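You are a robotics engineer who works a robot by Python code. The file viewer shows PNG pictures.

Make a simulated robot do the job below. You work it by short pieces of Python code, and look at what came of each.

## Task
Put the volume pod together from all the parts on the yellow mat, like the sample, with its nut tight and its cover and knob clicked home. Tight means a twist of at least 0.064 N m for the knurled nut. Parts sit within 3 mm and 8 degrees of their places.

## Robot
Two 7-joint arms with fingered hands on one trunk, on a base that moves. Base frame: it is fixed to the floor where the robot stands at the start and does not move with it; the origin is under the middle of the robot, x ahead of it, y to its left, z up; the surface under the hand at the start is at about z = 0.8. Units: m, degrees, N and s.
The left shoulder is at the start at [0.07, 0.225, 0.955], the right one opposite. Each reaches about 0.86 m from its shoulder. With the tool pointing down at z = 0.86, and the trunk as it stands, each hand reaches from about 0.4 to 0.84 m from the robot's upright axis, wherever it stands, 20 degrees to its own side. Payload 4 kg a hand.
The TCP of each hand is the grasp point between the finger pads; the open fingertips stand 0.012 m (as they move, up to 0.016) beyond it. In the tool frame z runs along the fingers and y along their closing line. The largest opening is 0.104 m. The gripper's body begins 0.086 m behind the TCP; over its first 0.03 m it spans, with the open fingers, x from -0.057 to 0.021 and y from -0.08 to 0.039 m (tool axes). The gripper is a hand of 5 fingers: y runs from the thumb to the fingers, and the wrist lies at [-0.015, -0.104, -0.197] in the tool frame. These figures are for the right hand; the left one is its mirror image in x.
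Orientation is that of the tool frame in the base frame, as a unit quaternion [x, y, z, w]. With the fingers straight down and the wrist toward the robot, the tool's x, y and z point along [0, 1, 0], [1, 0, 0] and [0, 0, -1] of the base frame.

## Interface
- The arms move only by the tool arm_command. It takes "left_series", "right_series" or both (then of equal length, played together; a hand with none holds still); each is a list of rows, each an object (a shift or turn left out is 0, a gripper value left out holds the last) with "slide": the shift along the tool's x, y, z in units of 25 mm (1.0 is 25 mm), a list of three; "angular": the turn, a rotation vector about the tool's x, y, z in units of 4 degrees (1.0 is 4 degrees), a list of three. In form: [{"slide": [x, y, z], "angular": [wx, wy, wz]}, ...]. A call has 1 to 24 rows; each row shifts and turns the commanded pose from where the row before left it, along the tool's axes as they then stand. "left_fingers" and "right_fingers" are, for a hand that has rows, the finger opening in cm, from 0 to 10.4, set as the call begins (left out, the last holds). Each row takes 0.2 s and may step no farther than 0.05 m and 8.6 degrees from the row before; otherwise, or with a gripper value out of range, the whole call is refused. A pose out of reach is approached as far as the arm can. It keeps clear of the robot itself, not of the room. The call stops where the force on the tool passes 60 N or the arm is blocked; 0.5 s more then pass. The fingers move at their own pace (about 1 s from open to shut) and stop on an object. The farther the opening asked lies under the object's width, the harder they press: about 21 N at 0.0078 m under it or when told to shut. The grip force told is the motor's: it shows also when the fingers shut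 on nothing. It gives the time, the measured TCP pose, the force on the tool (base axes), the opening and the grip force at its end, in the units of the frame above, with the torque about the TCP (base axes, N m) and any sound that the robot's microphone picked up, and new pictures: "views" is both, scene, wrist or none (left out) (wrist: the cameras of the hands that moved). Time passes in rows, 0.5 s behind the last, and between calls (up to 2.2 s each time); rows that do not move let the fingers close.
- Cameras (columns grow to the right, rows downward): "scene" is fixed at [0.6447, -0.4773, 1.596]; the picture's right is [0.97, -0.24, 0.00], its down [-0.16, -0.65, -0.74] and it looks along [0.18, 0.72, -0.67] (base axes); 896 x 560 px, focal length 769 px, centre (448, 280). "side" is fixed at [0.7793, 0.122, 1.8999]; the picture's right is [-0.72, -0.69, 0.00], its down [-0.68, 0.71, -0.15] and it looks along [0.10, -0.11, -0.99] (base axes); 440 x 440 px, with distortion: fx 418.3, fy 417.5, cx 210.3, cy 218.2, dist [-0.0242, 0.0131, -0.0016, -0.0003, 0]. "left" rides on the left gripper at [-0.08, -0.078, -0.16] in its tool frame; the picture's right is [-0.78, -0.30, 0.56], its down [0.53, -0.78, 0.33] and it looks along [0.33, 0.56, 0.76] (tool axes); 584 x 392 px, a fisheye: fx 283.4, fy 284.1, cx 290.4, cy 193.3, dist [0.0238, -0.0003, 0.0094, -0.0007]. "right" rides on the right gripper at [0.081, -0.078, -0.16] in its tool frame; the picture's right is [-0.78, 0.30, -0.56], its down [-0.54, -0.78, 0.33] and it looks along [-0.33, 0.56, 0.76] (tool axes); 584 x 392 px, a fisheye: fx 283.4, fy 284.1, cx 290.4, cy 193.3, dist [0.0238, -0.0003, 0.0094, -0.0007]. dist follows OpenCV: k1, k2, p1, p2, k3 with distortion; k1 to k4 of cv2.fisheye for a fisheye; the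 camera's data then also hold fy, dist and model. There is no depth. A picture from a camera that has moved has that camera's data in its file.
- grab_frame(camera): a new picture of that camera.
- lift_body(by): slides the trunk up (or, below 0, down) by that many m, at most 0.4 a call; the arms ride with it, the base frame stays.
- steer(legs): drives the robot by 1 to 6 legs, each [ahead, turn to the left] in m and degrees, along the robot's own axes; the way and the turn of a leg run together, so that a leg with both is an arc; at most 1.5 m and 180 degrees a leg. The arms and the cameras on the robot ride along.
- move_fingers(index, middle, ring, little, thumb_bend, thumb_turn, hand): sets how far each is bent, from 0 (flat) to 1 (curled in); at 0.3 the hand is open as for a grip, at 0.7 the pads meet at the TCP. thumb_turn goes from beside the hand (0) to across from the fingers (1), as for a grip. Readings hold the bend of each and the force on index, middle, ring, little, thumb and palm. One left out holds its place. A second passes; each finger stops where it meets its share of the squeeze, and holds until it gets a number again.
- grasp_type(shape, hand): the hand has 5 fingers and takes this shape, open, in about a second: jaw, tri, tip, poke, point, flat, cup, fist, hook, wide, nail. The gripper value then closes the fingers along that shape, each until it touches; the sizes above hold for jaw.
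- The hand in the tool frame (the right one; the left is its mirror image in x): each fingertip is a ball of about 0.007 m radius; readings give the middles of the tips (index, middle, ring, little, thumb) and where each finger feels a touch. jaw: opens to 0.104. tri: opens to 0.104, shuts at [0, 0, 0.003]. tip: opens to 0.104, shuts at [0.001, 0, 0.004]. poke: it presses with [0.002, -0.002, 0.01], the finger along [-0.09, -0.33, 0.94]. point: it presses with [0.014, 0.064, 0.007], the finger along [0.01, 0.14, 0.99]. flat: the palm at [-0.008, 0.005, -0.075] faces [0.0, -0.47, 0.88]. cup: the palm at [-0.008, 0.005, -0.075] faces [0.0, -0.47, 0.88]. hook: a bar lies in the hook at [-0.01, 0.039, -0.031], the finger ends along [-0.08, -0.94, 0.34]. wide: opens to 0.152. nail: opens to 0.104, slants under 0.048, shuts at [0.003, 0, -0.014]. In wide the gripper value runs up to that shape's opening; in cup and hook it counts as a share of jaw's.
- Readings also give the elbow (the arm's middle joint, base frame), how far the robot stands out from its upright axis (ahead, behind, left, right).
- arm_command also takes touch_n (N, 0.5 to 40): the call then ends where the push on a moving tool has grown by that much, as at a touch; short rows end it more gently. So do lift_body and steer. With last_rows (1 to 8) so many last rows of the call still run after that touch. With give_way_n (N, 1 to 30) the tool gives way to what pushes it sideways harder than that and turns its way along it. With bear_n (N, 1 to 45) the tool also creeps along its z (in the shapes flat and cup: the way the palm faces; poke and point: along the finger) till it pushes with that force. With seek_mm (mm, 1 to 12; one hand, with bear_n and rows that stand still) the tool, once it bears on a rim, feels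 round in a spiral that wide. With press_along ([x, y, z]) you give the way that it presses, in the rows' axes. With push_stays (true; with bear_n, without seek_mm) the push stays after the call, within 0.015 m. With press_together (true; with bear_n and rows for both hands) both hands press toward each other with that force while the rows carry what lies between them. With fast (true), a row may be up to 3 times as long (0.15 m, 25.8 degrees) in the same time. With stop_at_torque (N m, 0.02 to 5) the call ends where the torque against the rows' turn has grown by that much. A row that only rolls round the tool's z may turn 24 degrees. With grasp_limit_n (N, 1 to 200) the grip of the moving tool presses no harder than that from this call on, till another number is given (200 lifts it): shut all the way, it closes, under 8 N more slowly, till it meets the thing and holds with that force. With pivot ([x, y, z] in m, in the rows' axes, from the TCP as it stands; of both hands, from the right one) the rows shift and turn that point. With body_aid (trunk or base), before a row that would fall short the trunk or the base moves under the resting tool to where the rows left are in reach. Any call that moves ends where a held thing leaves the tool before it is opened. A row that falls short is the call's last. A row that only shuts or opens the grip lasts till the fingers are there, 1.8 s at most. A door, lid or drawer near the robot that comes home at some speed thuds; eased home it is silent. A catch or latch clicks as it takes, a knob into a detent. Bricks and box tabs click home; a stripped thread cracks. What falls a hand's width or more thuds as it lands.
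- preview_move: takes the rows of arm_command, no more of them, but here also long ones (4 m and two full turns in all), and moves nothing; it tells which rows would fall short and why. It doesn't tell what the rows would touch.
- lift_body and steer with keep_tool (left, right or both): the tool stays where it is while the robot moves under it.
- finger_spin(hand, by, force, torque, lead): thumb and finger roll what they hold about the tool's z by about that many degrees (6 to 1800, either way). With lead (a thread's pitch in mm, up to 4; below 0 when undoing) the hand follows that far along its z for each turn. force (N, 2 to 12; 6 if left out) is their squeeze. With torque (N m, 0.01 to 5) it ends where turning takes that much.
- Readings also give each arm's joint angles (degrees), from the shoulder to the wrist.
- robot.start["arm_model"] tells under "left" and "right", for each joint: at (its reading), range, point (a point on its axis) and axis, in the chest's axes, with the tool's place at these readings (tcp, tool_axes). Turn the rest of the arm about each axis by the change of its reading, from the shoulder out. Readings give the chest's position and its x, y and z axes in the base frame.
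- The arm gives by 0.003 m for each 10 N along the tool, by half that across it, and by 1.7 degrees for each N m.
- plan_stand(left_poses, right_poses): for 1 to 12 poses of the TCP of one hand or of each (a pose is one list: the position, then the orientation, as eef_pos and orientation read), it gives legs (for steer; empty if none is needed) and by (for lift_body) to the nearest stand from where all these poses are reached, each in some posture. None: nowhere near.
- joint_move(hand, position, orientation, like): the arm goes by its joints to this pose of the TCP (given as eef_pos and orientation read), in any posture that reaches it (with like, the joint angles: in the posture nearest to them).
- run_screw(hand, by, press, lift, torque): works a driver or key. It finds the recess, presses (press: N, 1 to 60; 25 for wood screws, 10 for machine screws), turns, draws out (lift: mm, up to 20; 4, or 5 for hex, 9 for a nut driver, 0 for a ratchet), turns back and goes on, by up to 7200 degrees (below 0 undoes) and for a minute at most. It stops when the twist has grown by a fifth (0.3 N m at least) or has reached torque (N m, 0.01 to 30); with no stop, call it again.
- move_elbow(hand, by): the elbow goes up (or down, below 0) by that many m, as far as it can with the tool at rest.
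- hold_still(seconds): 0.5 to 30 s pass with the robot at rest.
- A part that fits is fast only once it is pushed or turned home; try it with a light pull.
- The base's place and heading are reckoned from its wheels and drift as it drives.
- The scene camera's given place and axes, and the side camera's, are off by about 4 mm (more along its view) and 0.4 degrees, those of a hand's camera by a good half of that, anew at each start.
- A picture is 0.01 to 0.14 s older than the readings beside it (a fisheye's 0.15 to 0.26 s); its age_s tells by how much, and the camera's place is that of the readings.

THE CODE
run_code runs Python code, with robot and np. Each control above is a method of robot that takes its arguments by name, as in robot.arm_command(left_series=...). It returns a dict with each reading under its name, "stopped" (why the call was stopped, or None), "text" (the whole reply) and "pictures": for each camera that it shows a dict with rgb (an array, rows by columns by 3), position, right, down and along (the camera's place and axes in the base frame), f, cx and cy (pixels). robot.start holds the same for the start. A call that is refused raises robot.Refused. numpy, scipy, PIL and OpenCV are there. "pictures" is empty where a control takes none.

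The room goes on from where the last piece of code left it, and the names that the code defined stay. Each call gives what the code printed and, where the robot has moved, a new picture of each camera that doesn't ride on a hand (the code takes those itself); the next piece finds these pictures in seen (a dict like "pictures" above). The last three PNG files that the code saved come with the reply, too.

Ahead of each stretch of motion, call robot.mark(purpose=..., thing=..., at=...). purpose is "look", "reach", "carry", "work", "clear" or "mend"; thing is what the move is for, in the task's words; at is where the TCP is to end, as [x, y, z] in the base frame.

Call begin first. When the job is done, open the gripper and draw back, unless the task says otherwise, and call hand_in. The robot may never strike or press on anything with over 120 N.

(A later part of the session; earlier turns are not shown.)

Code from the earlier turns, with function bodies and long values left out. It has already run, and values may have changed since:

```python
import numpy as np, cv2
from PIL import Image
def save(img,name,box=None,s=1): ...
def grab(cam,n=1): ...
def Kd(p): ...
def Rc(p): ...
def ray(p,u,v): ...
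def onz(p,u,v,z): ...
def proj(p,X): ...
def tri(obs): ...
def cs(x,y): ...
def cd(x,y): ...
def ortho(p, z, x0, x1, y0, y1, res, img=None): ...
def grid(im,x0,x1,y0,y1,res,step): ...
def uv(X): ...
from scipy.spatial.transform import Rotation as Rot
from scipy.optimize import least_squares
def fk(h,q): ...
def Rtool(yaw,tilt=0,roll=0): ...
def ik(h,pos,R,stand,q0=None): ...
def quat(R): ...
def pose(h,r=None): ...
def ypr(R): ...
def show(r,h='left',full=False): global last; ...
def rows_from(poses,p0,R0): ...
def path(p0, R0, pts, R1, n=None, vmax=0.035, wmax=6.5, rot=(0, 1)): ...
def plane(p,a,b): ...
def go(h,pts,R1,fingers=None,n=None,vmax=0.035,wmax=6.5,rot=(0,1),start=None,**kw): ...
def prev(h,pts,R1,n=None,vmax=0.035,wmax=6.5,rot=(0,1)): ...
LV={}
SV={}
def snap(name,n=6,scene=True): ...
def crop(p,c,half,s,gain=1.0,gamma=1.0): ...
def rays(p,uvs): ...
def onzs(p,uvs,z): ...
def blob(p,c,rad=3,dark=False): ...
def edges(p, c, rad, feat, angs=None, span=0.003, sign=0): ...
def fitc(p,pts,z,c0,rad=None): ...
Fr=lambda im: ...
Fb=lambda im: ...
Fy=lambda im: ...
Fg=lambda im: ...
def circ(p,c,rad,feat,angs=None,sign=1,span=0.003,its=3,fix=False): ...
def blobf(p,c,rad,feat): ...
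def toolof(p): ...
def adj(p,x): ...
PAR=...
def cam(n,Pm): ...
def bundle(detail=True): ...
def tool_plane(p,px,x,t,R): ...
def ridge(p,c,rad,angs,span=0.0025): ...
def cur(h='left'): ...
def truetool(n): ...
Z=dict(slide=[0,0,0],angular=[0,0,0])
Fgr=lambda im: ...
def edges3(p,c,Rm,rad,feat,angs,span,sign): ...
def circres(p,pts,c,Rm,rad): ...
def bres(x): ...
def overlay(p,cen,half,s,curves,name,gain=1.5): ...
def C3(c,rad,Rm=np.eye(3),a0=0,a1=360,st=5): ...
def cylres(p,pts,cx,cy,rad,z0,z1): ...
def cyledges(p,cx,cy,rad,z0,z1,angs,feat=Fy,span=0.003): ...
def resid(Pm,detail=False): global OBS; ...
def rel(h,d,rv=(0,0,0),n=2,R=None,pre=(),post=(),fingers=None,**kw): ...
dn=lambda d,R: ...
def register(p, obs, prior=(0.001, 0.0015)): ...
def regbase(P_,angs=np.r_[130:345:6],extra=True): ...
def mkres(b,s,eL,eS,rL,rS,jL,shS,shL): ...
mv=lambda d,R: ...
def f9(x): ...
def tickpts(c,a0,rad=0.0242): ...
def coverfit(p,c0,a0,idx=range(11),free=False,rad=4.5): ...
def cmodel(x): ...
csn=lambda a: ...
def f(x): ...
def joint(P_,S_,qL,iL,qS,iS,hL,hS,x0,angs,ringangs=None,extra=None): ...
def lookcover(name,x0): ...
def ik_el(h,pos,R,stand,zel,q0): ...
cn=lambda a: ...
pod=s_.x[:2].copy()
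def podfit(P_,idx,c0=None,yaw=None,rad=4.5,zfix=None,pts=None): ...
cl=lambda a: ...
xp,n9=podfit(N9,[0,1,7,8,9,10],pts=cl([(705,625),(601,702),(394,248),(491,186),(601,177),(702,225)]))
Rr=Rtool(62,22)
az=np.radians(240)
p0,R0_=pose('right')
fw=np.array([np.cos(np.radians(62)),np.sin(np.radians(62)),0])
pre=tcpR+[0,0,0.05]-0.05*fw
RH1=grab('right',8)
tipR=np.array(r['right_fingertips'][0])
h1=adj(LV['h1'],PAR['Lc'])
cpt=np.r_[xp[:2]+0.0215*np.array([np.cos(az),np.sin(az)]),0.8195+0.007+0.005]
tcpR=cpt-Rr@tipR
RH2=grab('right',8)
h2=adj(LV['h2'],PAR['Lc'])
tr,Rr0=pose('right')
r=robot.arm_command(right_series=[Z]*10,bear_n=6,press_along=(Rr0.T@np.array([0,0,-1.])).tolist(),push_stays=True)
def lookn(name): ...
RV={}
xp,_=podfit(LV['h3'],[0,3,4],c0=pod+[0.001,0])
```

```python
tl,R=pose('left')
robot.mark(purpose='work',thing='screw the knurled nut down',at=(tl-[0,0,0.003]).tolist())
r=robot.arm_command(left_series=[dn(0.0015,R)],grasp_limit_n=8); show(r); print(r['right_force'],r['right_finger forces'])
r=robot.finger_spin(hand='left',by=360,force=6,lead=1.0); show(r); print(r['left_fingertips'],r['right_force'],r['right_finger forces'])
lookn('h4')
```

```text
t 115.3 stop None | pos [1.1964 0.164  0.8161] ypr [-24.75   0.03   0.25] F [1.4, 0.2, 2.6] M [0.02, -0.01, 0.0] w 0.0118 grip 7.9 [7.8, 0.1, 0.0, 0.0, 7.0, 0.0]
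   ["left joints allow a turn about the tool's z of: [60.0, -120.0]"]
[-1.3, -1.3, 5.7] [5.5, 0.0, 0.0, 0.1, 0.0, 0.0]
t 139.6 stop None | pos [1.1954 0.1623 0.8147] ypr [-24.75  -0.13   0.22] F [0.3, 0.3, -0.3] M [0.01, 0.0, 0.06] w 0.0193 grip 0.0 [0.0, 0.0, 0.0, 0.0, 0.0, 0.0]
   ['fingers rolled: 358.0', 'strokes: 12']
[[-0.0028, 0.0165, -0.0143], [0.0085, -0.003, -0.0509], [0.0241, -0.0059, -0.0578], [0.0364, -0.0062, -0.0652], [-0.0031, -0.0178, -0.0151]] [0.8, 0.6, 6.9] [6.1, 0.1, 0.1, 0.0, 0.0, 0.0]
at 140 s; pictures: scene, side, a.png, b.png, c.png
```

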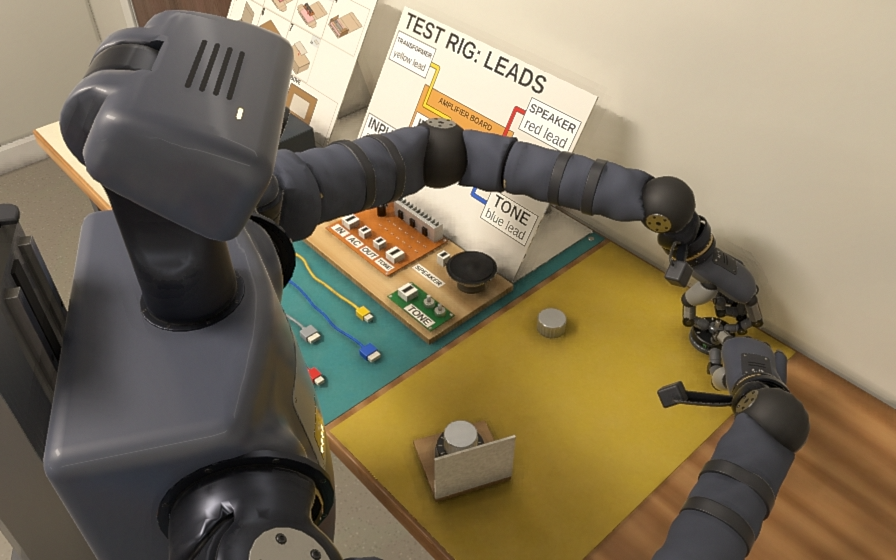

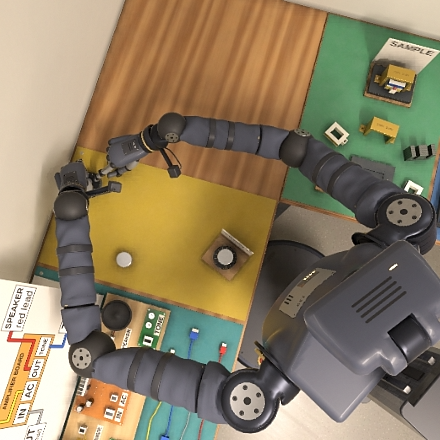

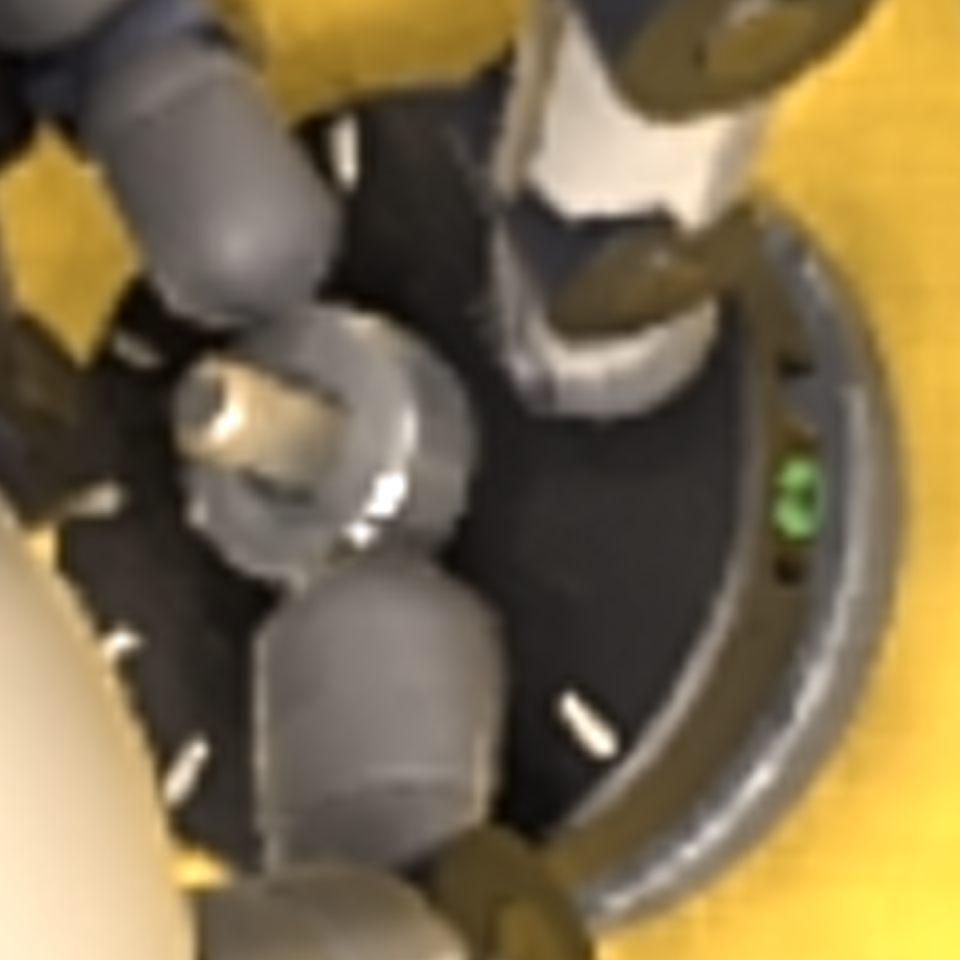

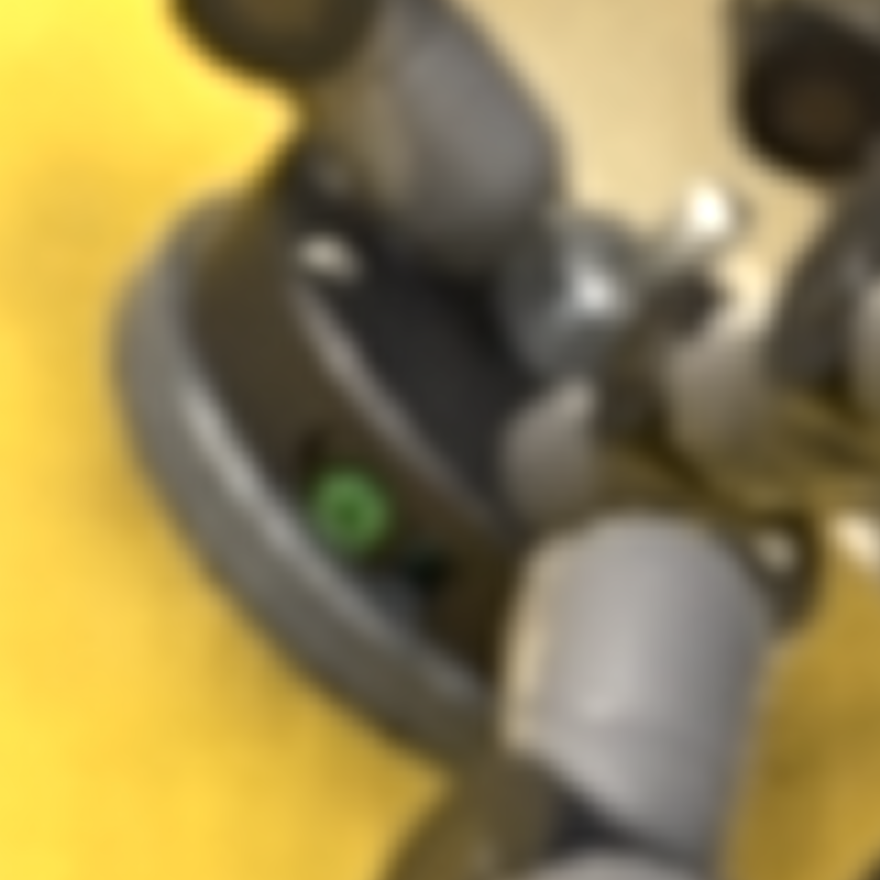

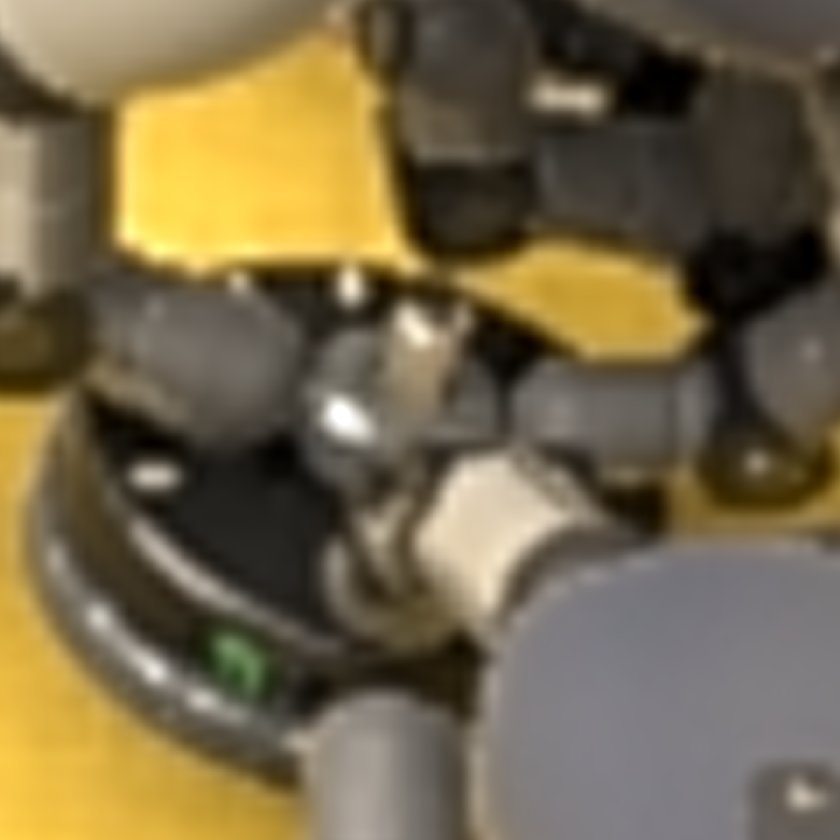

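```python
r=robot.finger_spin(hand='left',by=900,force=6,lead=1.0); show(r); print(r['left_fingertips'],r['right_force'],r['right_finger forces'])
lookn('h5')
```

```text
t 213.2 stop None | pos [1.1907 0.1568 0.814 ] ypr [-64.34   0.35  -0.55] F [1.0, -0.8, 4.2] M [0.14, 0.03, -0.01] w 0.0411 grip 0.0 [0.2, 2.4, 0.0, 0.0, 3.8, 0.0]
   ['fingers rolled: 718.0', 'strokes: 20']
[[-0.0015, 0.0272, -0.0143], [0.0091, -0.0033, -0.0428], [0.0254, -0.0065, -0.056], [0.0368, -0.0079, -0.0618], [-0.0021, -0.0283, -0.0148]] [-0.2, -0.2, 5.0] [5.3, 0.0, 0.0, 0.0, 0.1, 0.0]
at 213 s; pictures: scene, side, a.png, b.png, c.png
```

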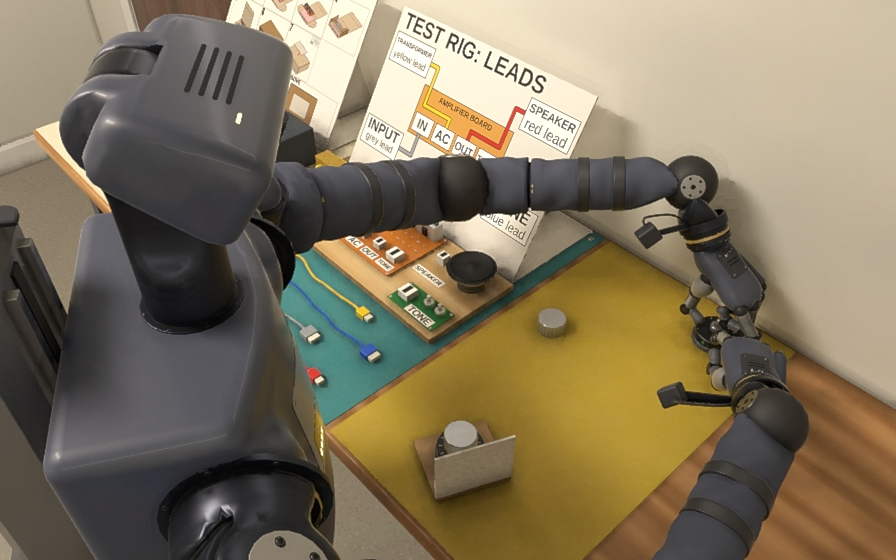

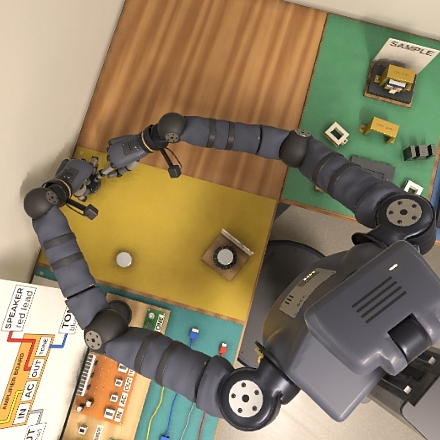

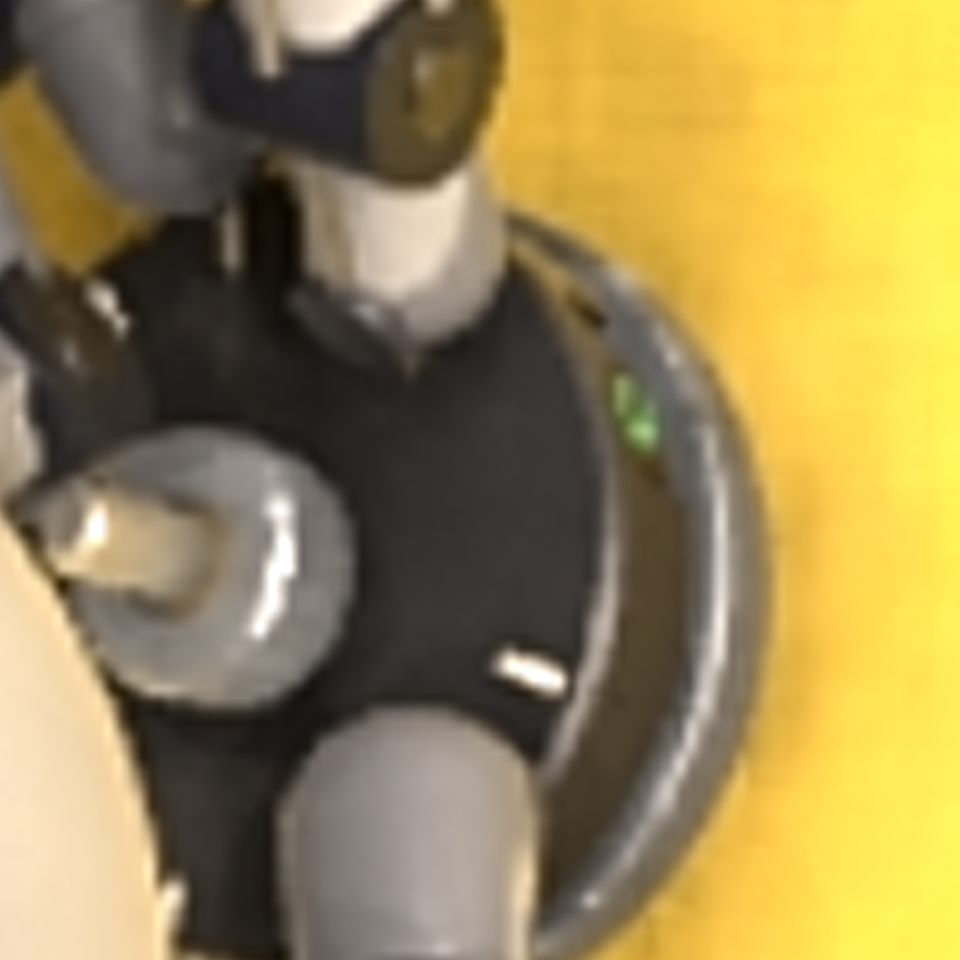

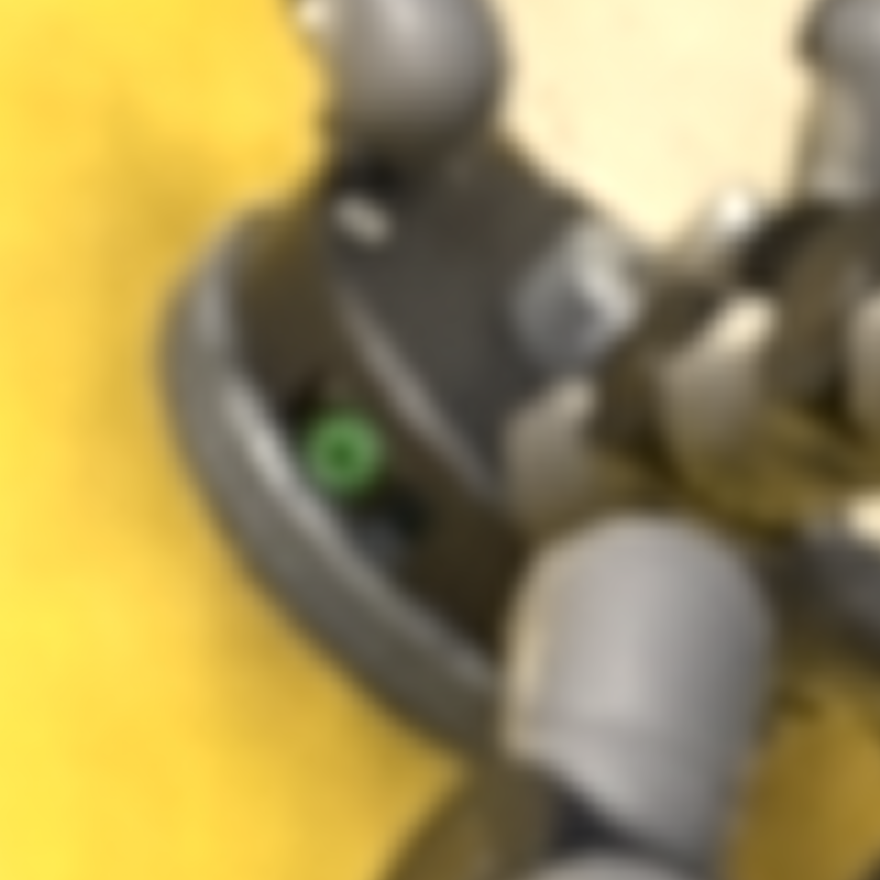

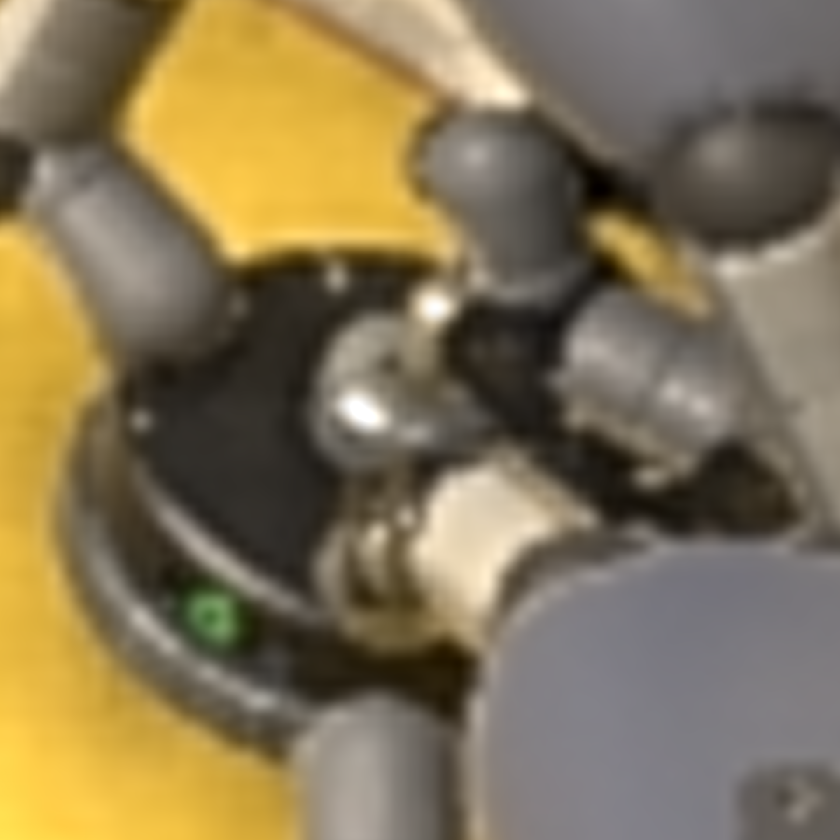

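```python
print(r['text'])
save(LV['h5']['rgb'],'a.png',None,2); save(RV['h5']['rgb'],'b.png',None,2)
Image.fromarray(crop(SV['h5'],(715,300),70,6.5,1.5)).save('c.png')
```

```text
time: 213.2
left_eef_pos: [1.1907, 0.1568, 0.814]
left_orientation: [0.975, 0.222, -0.004, 0.004]
left_force: [1.0, -0.8, 4.2]
left_mean force: [0.52, -0.11, 5.8]
left_moment: [0.14, 0.03, -0.01]
left_gripper_width: 0.0411
left_finger_force: 0.0
left_shape: nail
left_bend: [0.65, 0.9, 0.95, 0.96, 0.43, 1.0]
left_finger forces: [0.2, 2.4, 0.0, 0.0, 3.8, 0.0]
left_fingertips: [[-0.0015, 0.0272, -0.0143], [0.0091, -0.0033, -0.0428], [0.0254, -0.0065, -0.056], [0.0368, -0.0079, -0.0618], [-0.0021, -0.0283, -0.0148]]
left_touch: [-, [0.0089, 0.0001, -0.0255], -, -, [0.0012, -0.0247, -0.0074]]
left_joint angles: [69.4, 25.4, -58.3, 53.5, 88.5, -69.5, -46.6]
left_elbow: [0.865, 0.3536, 0.9836]
right_eef_pos: [1.1678, 0.0839, 0.8004]
right_orientation: [0.237, 0.951, 0.191, 0.049]
right_force: [-0.2, -0.2, 5.0]
right_mean force: [-1.62, 0.16, 5.6]
right_still pressing with: 6
right_moment: [0.3, -0.12, 0.04]
right_gripper_width: 0.0
right_finger_force: 0.0
right_shape: point
right_bend: [0.28, 1.0, 1.0, 1.0, 0.99, 0.87]
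right_finger forces: [5.3, 0.0, 0.0, 0.0, 0.1, 0.0]
right_fingertips: [[0.0135, 0.0632, -0.0004], [-0.0096, -0.0071, -0.0572], [-0.025, -0.0087, -0.0628], [-0.0364, -0.0097, -0.0664], [0.0185, 0.0307, -0.0267]]
right_touch: [[0.014, 0.0616, 0.0043], -, -, -, -]
right_joint angles: [54.4, 9.3, -50.2, 65.4, 71.8, -45.6, -32.2]
right_elbow: [0.8518, -0.2581, 0.9028]
trunk travel left (down, up): [-0.579, 0.361]
robot x, y, heading: [0.509, 0.0012, -0.2]
stands out: [0.75, 0.27, 0.428, 0.344]
chest position: [0.507, 0.0012, 1.0837]
chest axes: [[1.0, 0.0043, 0.0013], [-0.0043, 1.0, 0.0006], [-0.0013, -0.0006, 1.0]]
fingers rolled: 718.0
strokes: 20
at 213 s; pictures: a.png, b.png, c.png
```

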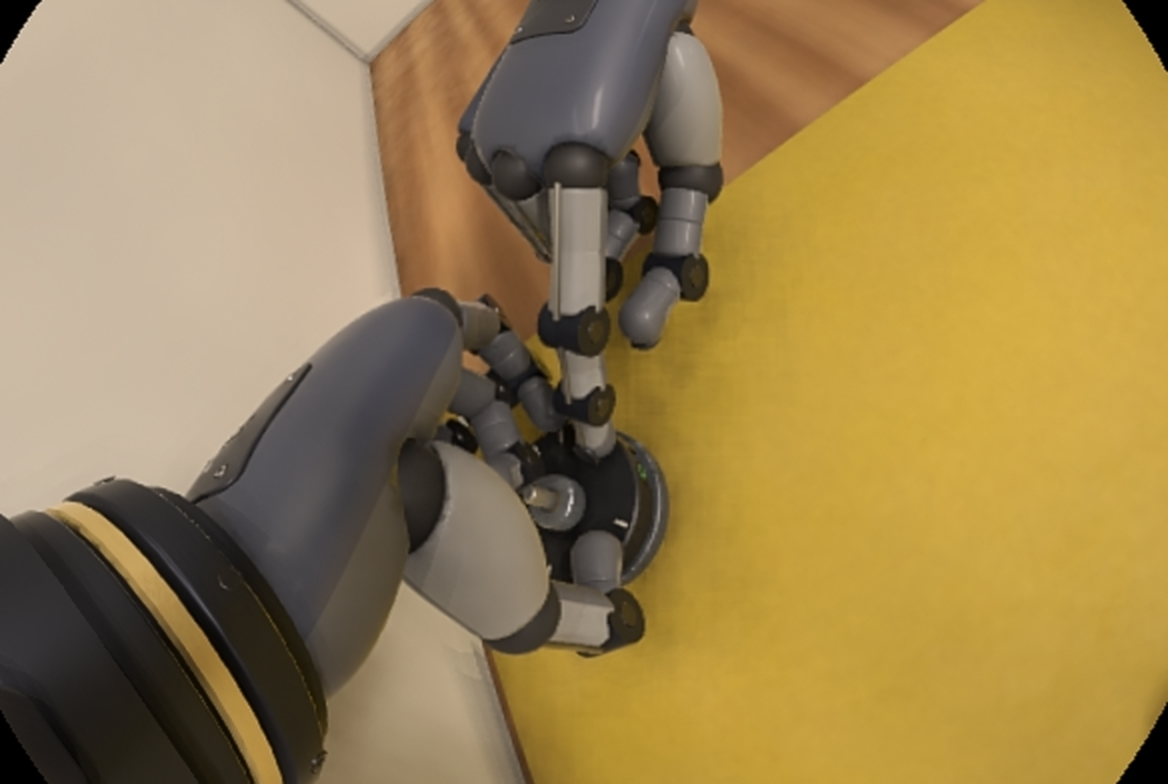

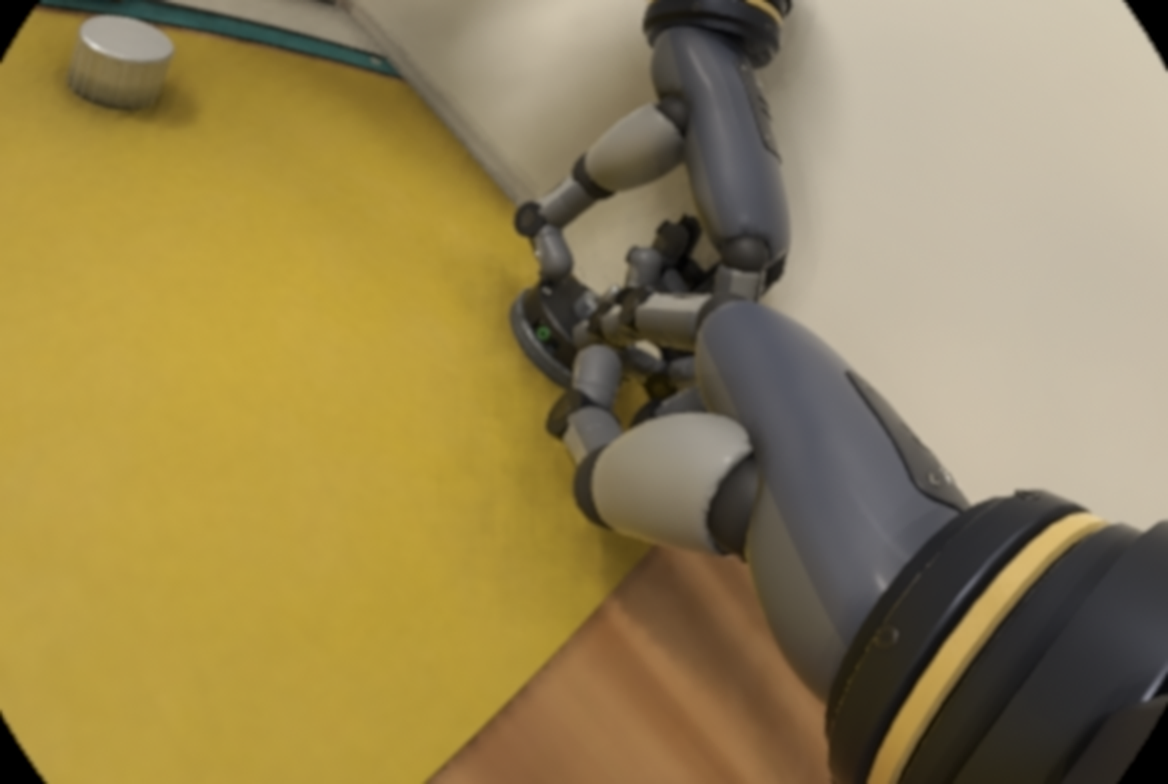

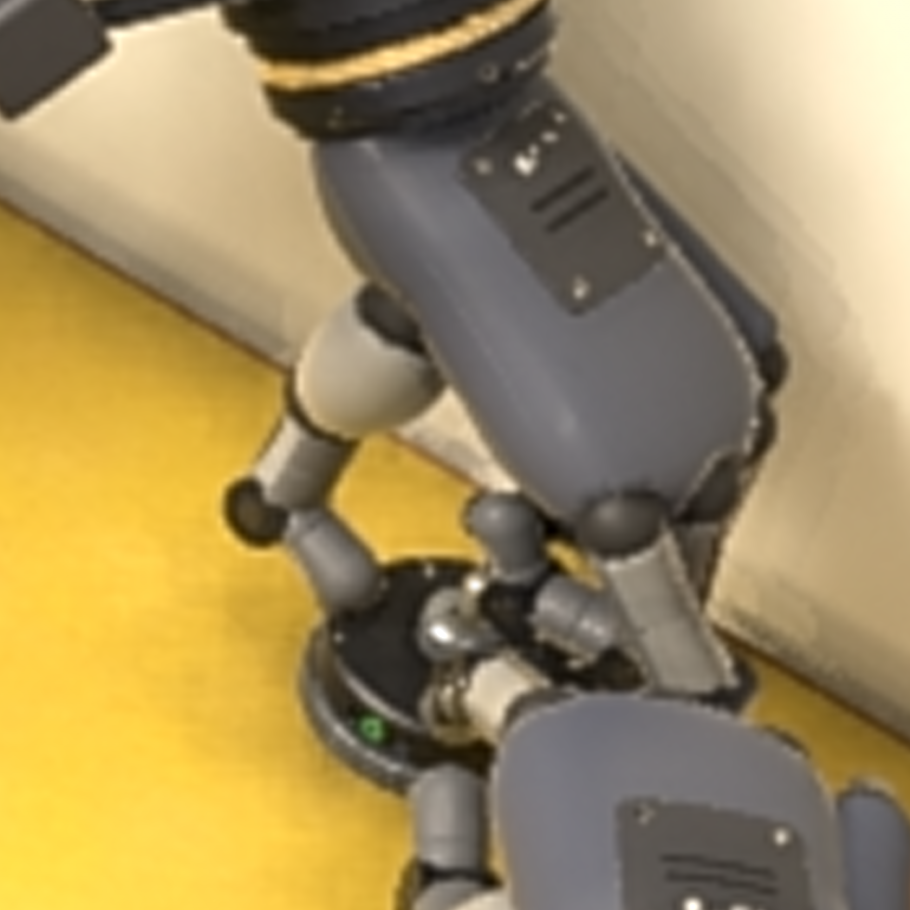

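```python
H5=LV['h5']; h5=adj(H5,PAR['Lc']); t,R=toolof(H5); print(t,ypr(R))
cl=lambda a:np.array(a,float)/10+[257,194]
# cover rim, tick 0, shaft tip, nut top
rim=cl([(548,305),(585,370),(608,450),(615,540),(605,630),(580,710),(548,765)])
tk0=blob(H5,cl([530,671]),5.5); sh=cl([72,530]); nt=cl([(90,470),(140,435),(200,432),(255,462),(285,530),(275,600),(235,665),(170,695),(110,672)])
def f(x):
    c=np.r_[x[:2],0.8195]; M=cmodel(np.r_[c,x[2],0,0])[0]
    return np.r_[circres(h5,rim,c,np.eye(3),0.0285)/0.7,(proj(h5,M[0])[0]-tk0)/0.4,(proj(h5,np.r_[x[:2],0.8378])[0]-sh)/1.0,circres(h5,nt,np.r_[x[:2],x[3]],np.eye(3),0.0086)/0.8]
s_=least_squares(f,[1.196,0.162,np.radians(210),0.827],loss='soft_l1',x_scale=[.001,.001,.02,.001]); x=s_.x
print(x,np.degrees(x[2]),f(x).round(1)); pod=x[:2].copy(); podyaw=x[2]; print('axis in tool',R.T@(np.r_[pod,0.826]-t))
def jackaz(p,px,c,rad=0.0283):
    s=least_squares(lambda y:proj(p,[c[0]+rad*np.cos(y[0]),c[1]+rad*np.sin(y[0]),y[1]])[0]-px,[np.radians(215),0.81],x_scale=[.02,.001]); return np.degrees(s.x[0]).round(1),s.x[1].round(4)
print('jack now',jackaz(h5,cl([635,412]),pod),'notch',np.degrees(podyaw))
print('jack before',jackaz(n9,np.array([860,435])/8.5+[250,193],[1.1942,0.1622]),'notch 221.7')
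cv=[(cmodel(np.r_[pod,0.8195,podyaw,0,0])[0],(255,0,0)),(C3(np.r_[pod,0.8195],0.0288),(0,255,255)),(C3(np.r_[pod,x[3]],0.0087,st=10),(0,255,0)),(C3(np.r_[pod,0.8195],0.009,st=10),(255,0,255))]
overlay(h5,(295,248),48,10,cv,'a.png',1.9)
s5=adj(SV['h5'],PAR['S']); overlay(s5,(717,328),30,14,[(cv[0][0]-[0.0008,0,0.001],(255,0,0)),(cv[1][0]-[0.0008,0,0.001],(0,255,255))],'b.png',1.7)
```

```text
[1.1913 0.1565 0.8115] [-64.44   0.46  -0.66]
[1.1974 0.1627 3.6366 0.8274] 208.3627807795754 [ 0.3  0.5  0.4  0.2 -0.  -0.5 -1.6 -0.1 -0.   0.5 -0.4  2.7  1.4 -0.1 -0.1  0.5  0.7  1.2  1.2  0.5]
axis in tool [ 0.0081 -0.0029 -0.0146]
jack now (np.float64(203.9), np.float64(0.8125)) notch 208.3627807795754
jack before (np.float64(219.9), np.float64(0.8119)) notch 221.7
at 213 s; pictures: a.png, b.png
```

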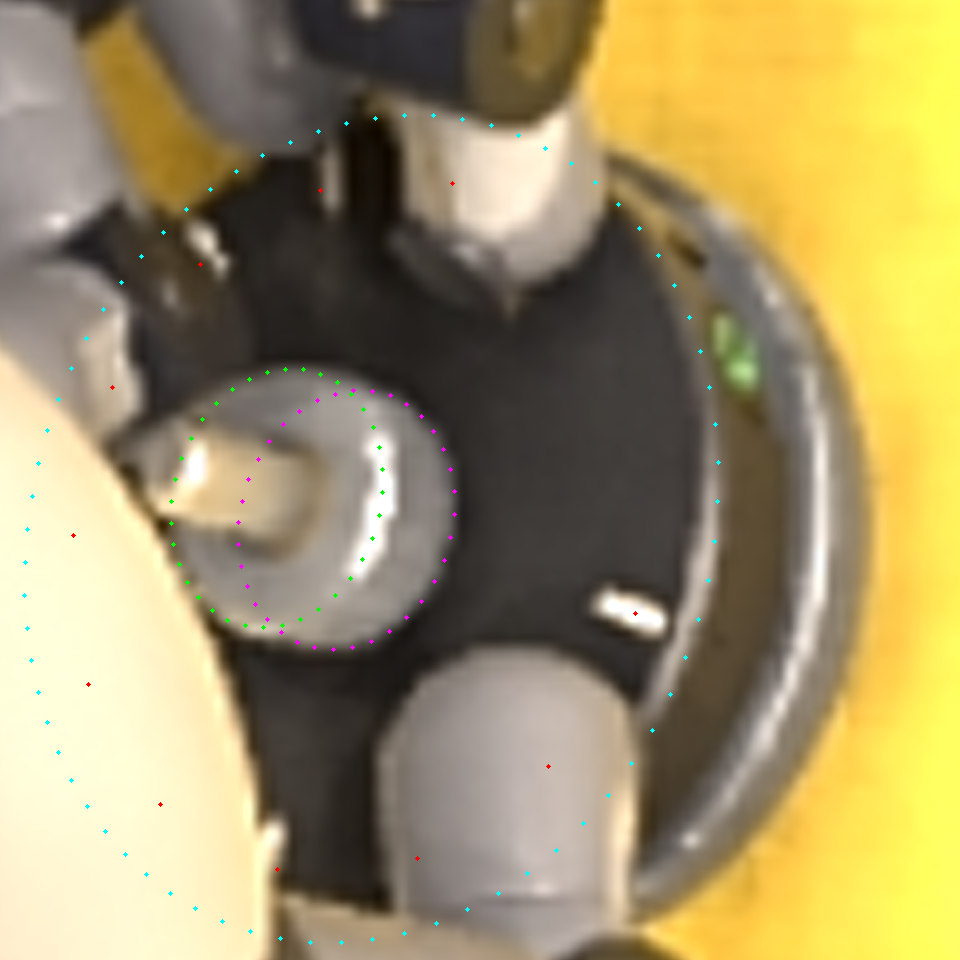

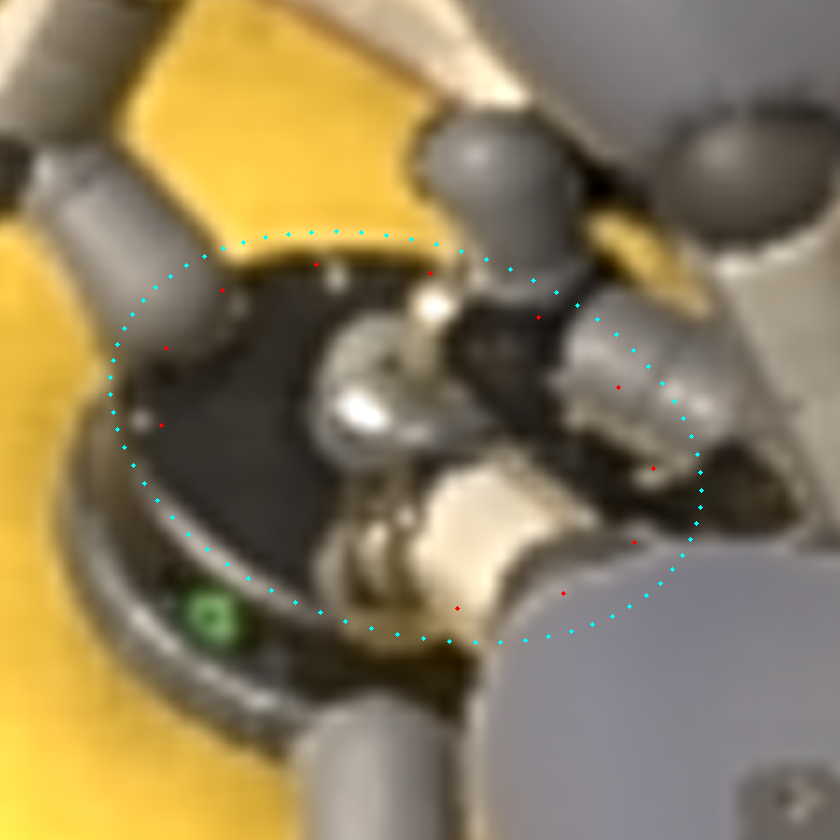

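```python
ax_t=np.array([-0.0027,-0.0010,0])
t0,R0t=toolof(H5); y0=ypr(R0t)[0]; Rg=Rtool(-10)
tgt=np.r_[pod,0.8142]-Rg@ax_t
a0=t0+R0t@ax_t   # where the pinch centre is now
poses=[]
N=12
for i in range(1,N+1):
    x_=i/N; lift=0.0045*min(1,i/2) if i<=9 else 0.0045+(0.0027-0.0045)*(i-9)/3
    sh=np.clip((i-1)/4,0,1); e=np.clip((i-1)/(N-2),0,1); e=0.4*e+0.6*e*e*(3-2*e)
    Ri=R0t@Rot.from_rotvec(Rot.from_matrix(R0t.T@Rg).as_rotvec()*e).as_matrix()
    c=np.r_[a0[:2]+(pod-a0[:2])*sh,t0[2]+lift]; poses.append((c-Ri@ax_t,Ri))
robot.mark(purpose='mend',thing='knurled nut, to grip it for the final twist',at=tgt.tolist())
r=robot.arm_command(left_series=rows_from(poses,t0,R0t),left_fingers=3.0); show(r); print(r['left_fingertips'],r.get('left_touch'),r['right_force'],r['right_finger forces'],r.get('right_still pressing with'))
lookn('h6'); print(toolof(LV['h6'])[0],tgt)
```

```text
t 216.1 stop None | pos [1.1993 0.1653 0.8161] ypr [-9.82  0.24  0.1 ] F [0.5, 0.0, 0.0] M [-0.01, -0.01, 0.01] w 0.0296 grip 0.1 [0.0, 0.0, 0.1, 0.0, 0.0, 0.0]
   ["left joints allow a turn about the tool's z of: [80.0, -100.0]"]
[[-0.002, 0.0212, -0.0124], [0.0088, -0.0029, -0.0469], [0.025, -0.0062, -0.0545], [0.0366, -0.0081, -0.0621], [-0.0017, -0.0229, -0.0149]] None [-0.3, -0.1, 5.7] [6.8, 0.1, 0.0, 0.1, 0.0, 0.0] 6
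[1.1986 0.165  0.8136] [1.1989 0.1652 0.8142]
at 216 s; pictures: scene, side, a.png, b.png, c.png
```

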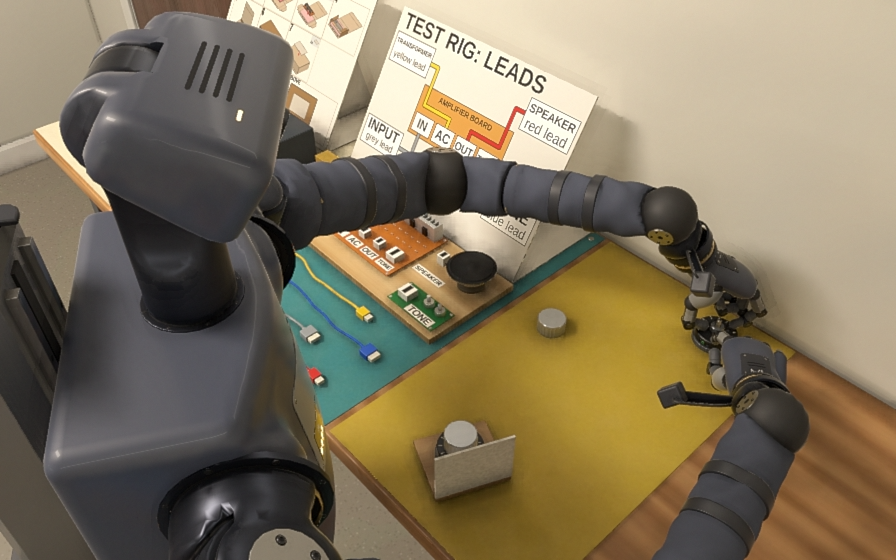

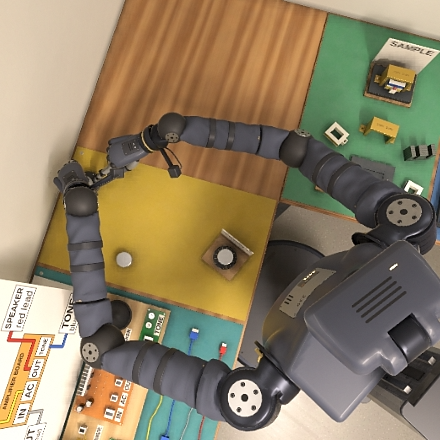

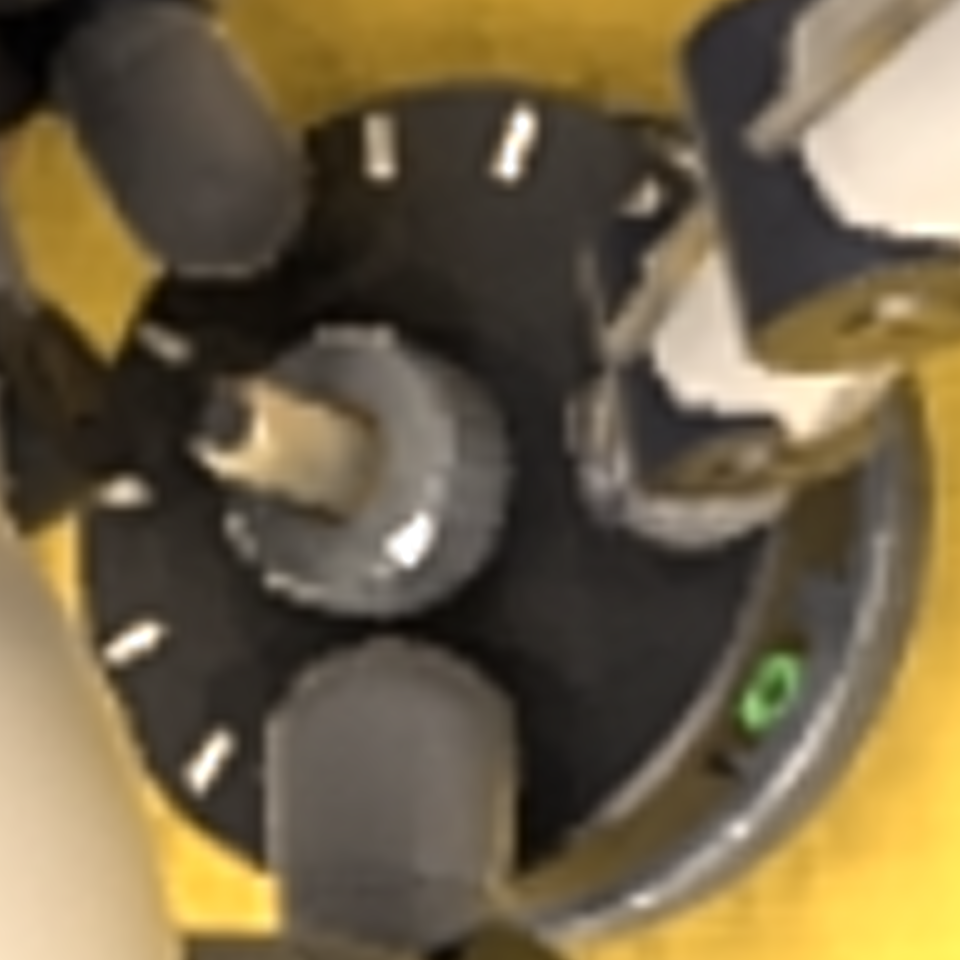

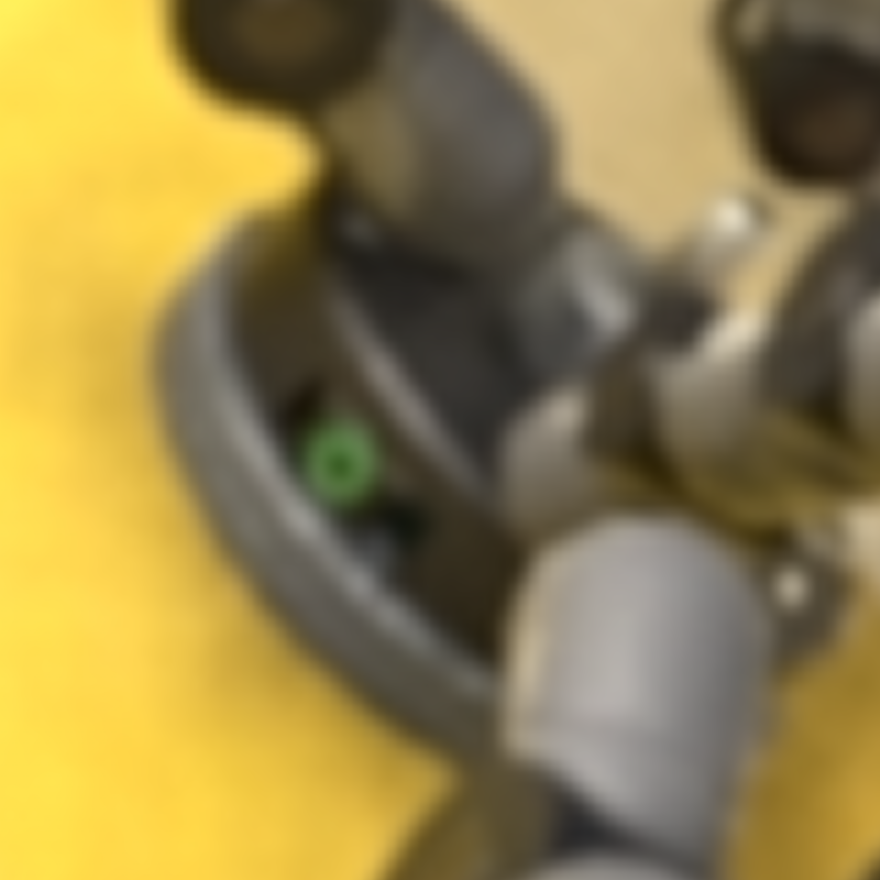

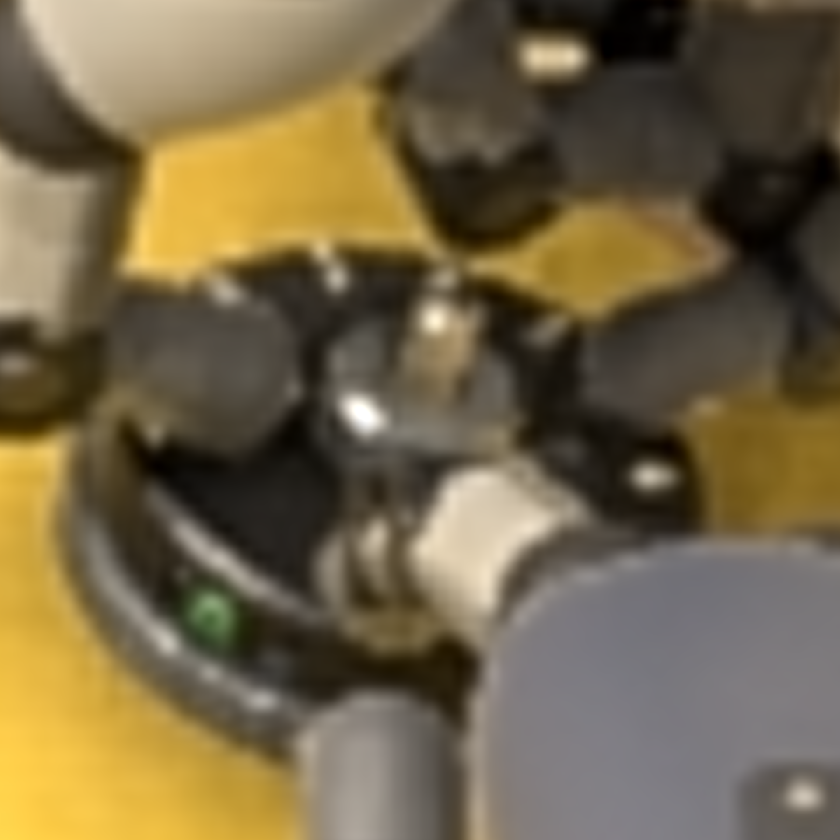

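```python
H6=LV['h6']; t,R=toolof(H6)
xp,h6=podfit(H6,[2,3,5,7,8],pts=cl([(210,762),(133,642),(166,342),(380,147),(514,143)]),rad=5)
pod=xp[:2].copy(); podyaw=xp[3]
print('jack',jackaz(h6,cl([772,692]),pod))
cv=[(cmodel(np.r_[xp,0,0])[0],(255,0,0)),(C3(xp[:3],0.0288),(0,255,255)),(C3(xp[:3]+[0,0,0.0075],0.0087,st=10),(0,255,0)),(C3(xp[:3],0.009,st=10),(255,0,255)),(C3(xp[:3]+[0,0,0.0185],0.003,st=20),(0,0,255))]
overlay(h6,(300,244),42,11,cv,'a.png',1.9)
```

```text
pod [1.1973 0.1614 0.8179] 206.4 in tool [-0.0038 -0.0007 -0.0044] res [-1.   0.3 -0.1 -0.3 28.2 19.3 -0.2 -0.7 -0.  -0.4 -0.6] sd [0.0003 0.0002 0.0005]
jack (np.float64(204.4), np.float64(0.8098))
at 216 s; pictures: a.png
```

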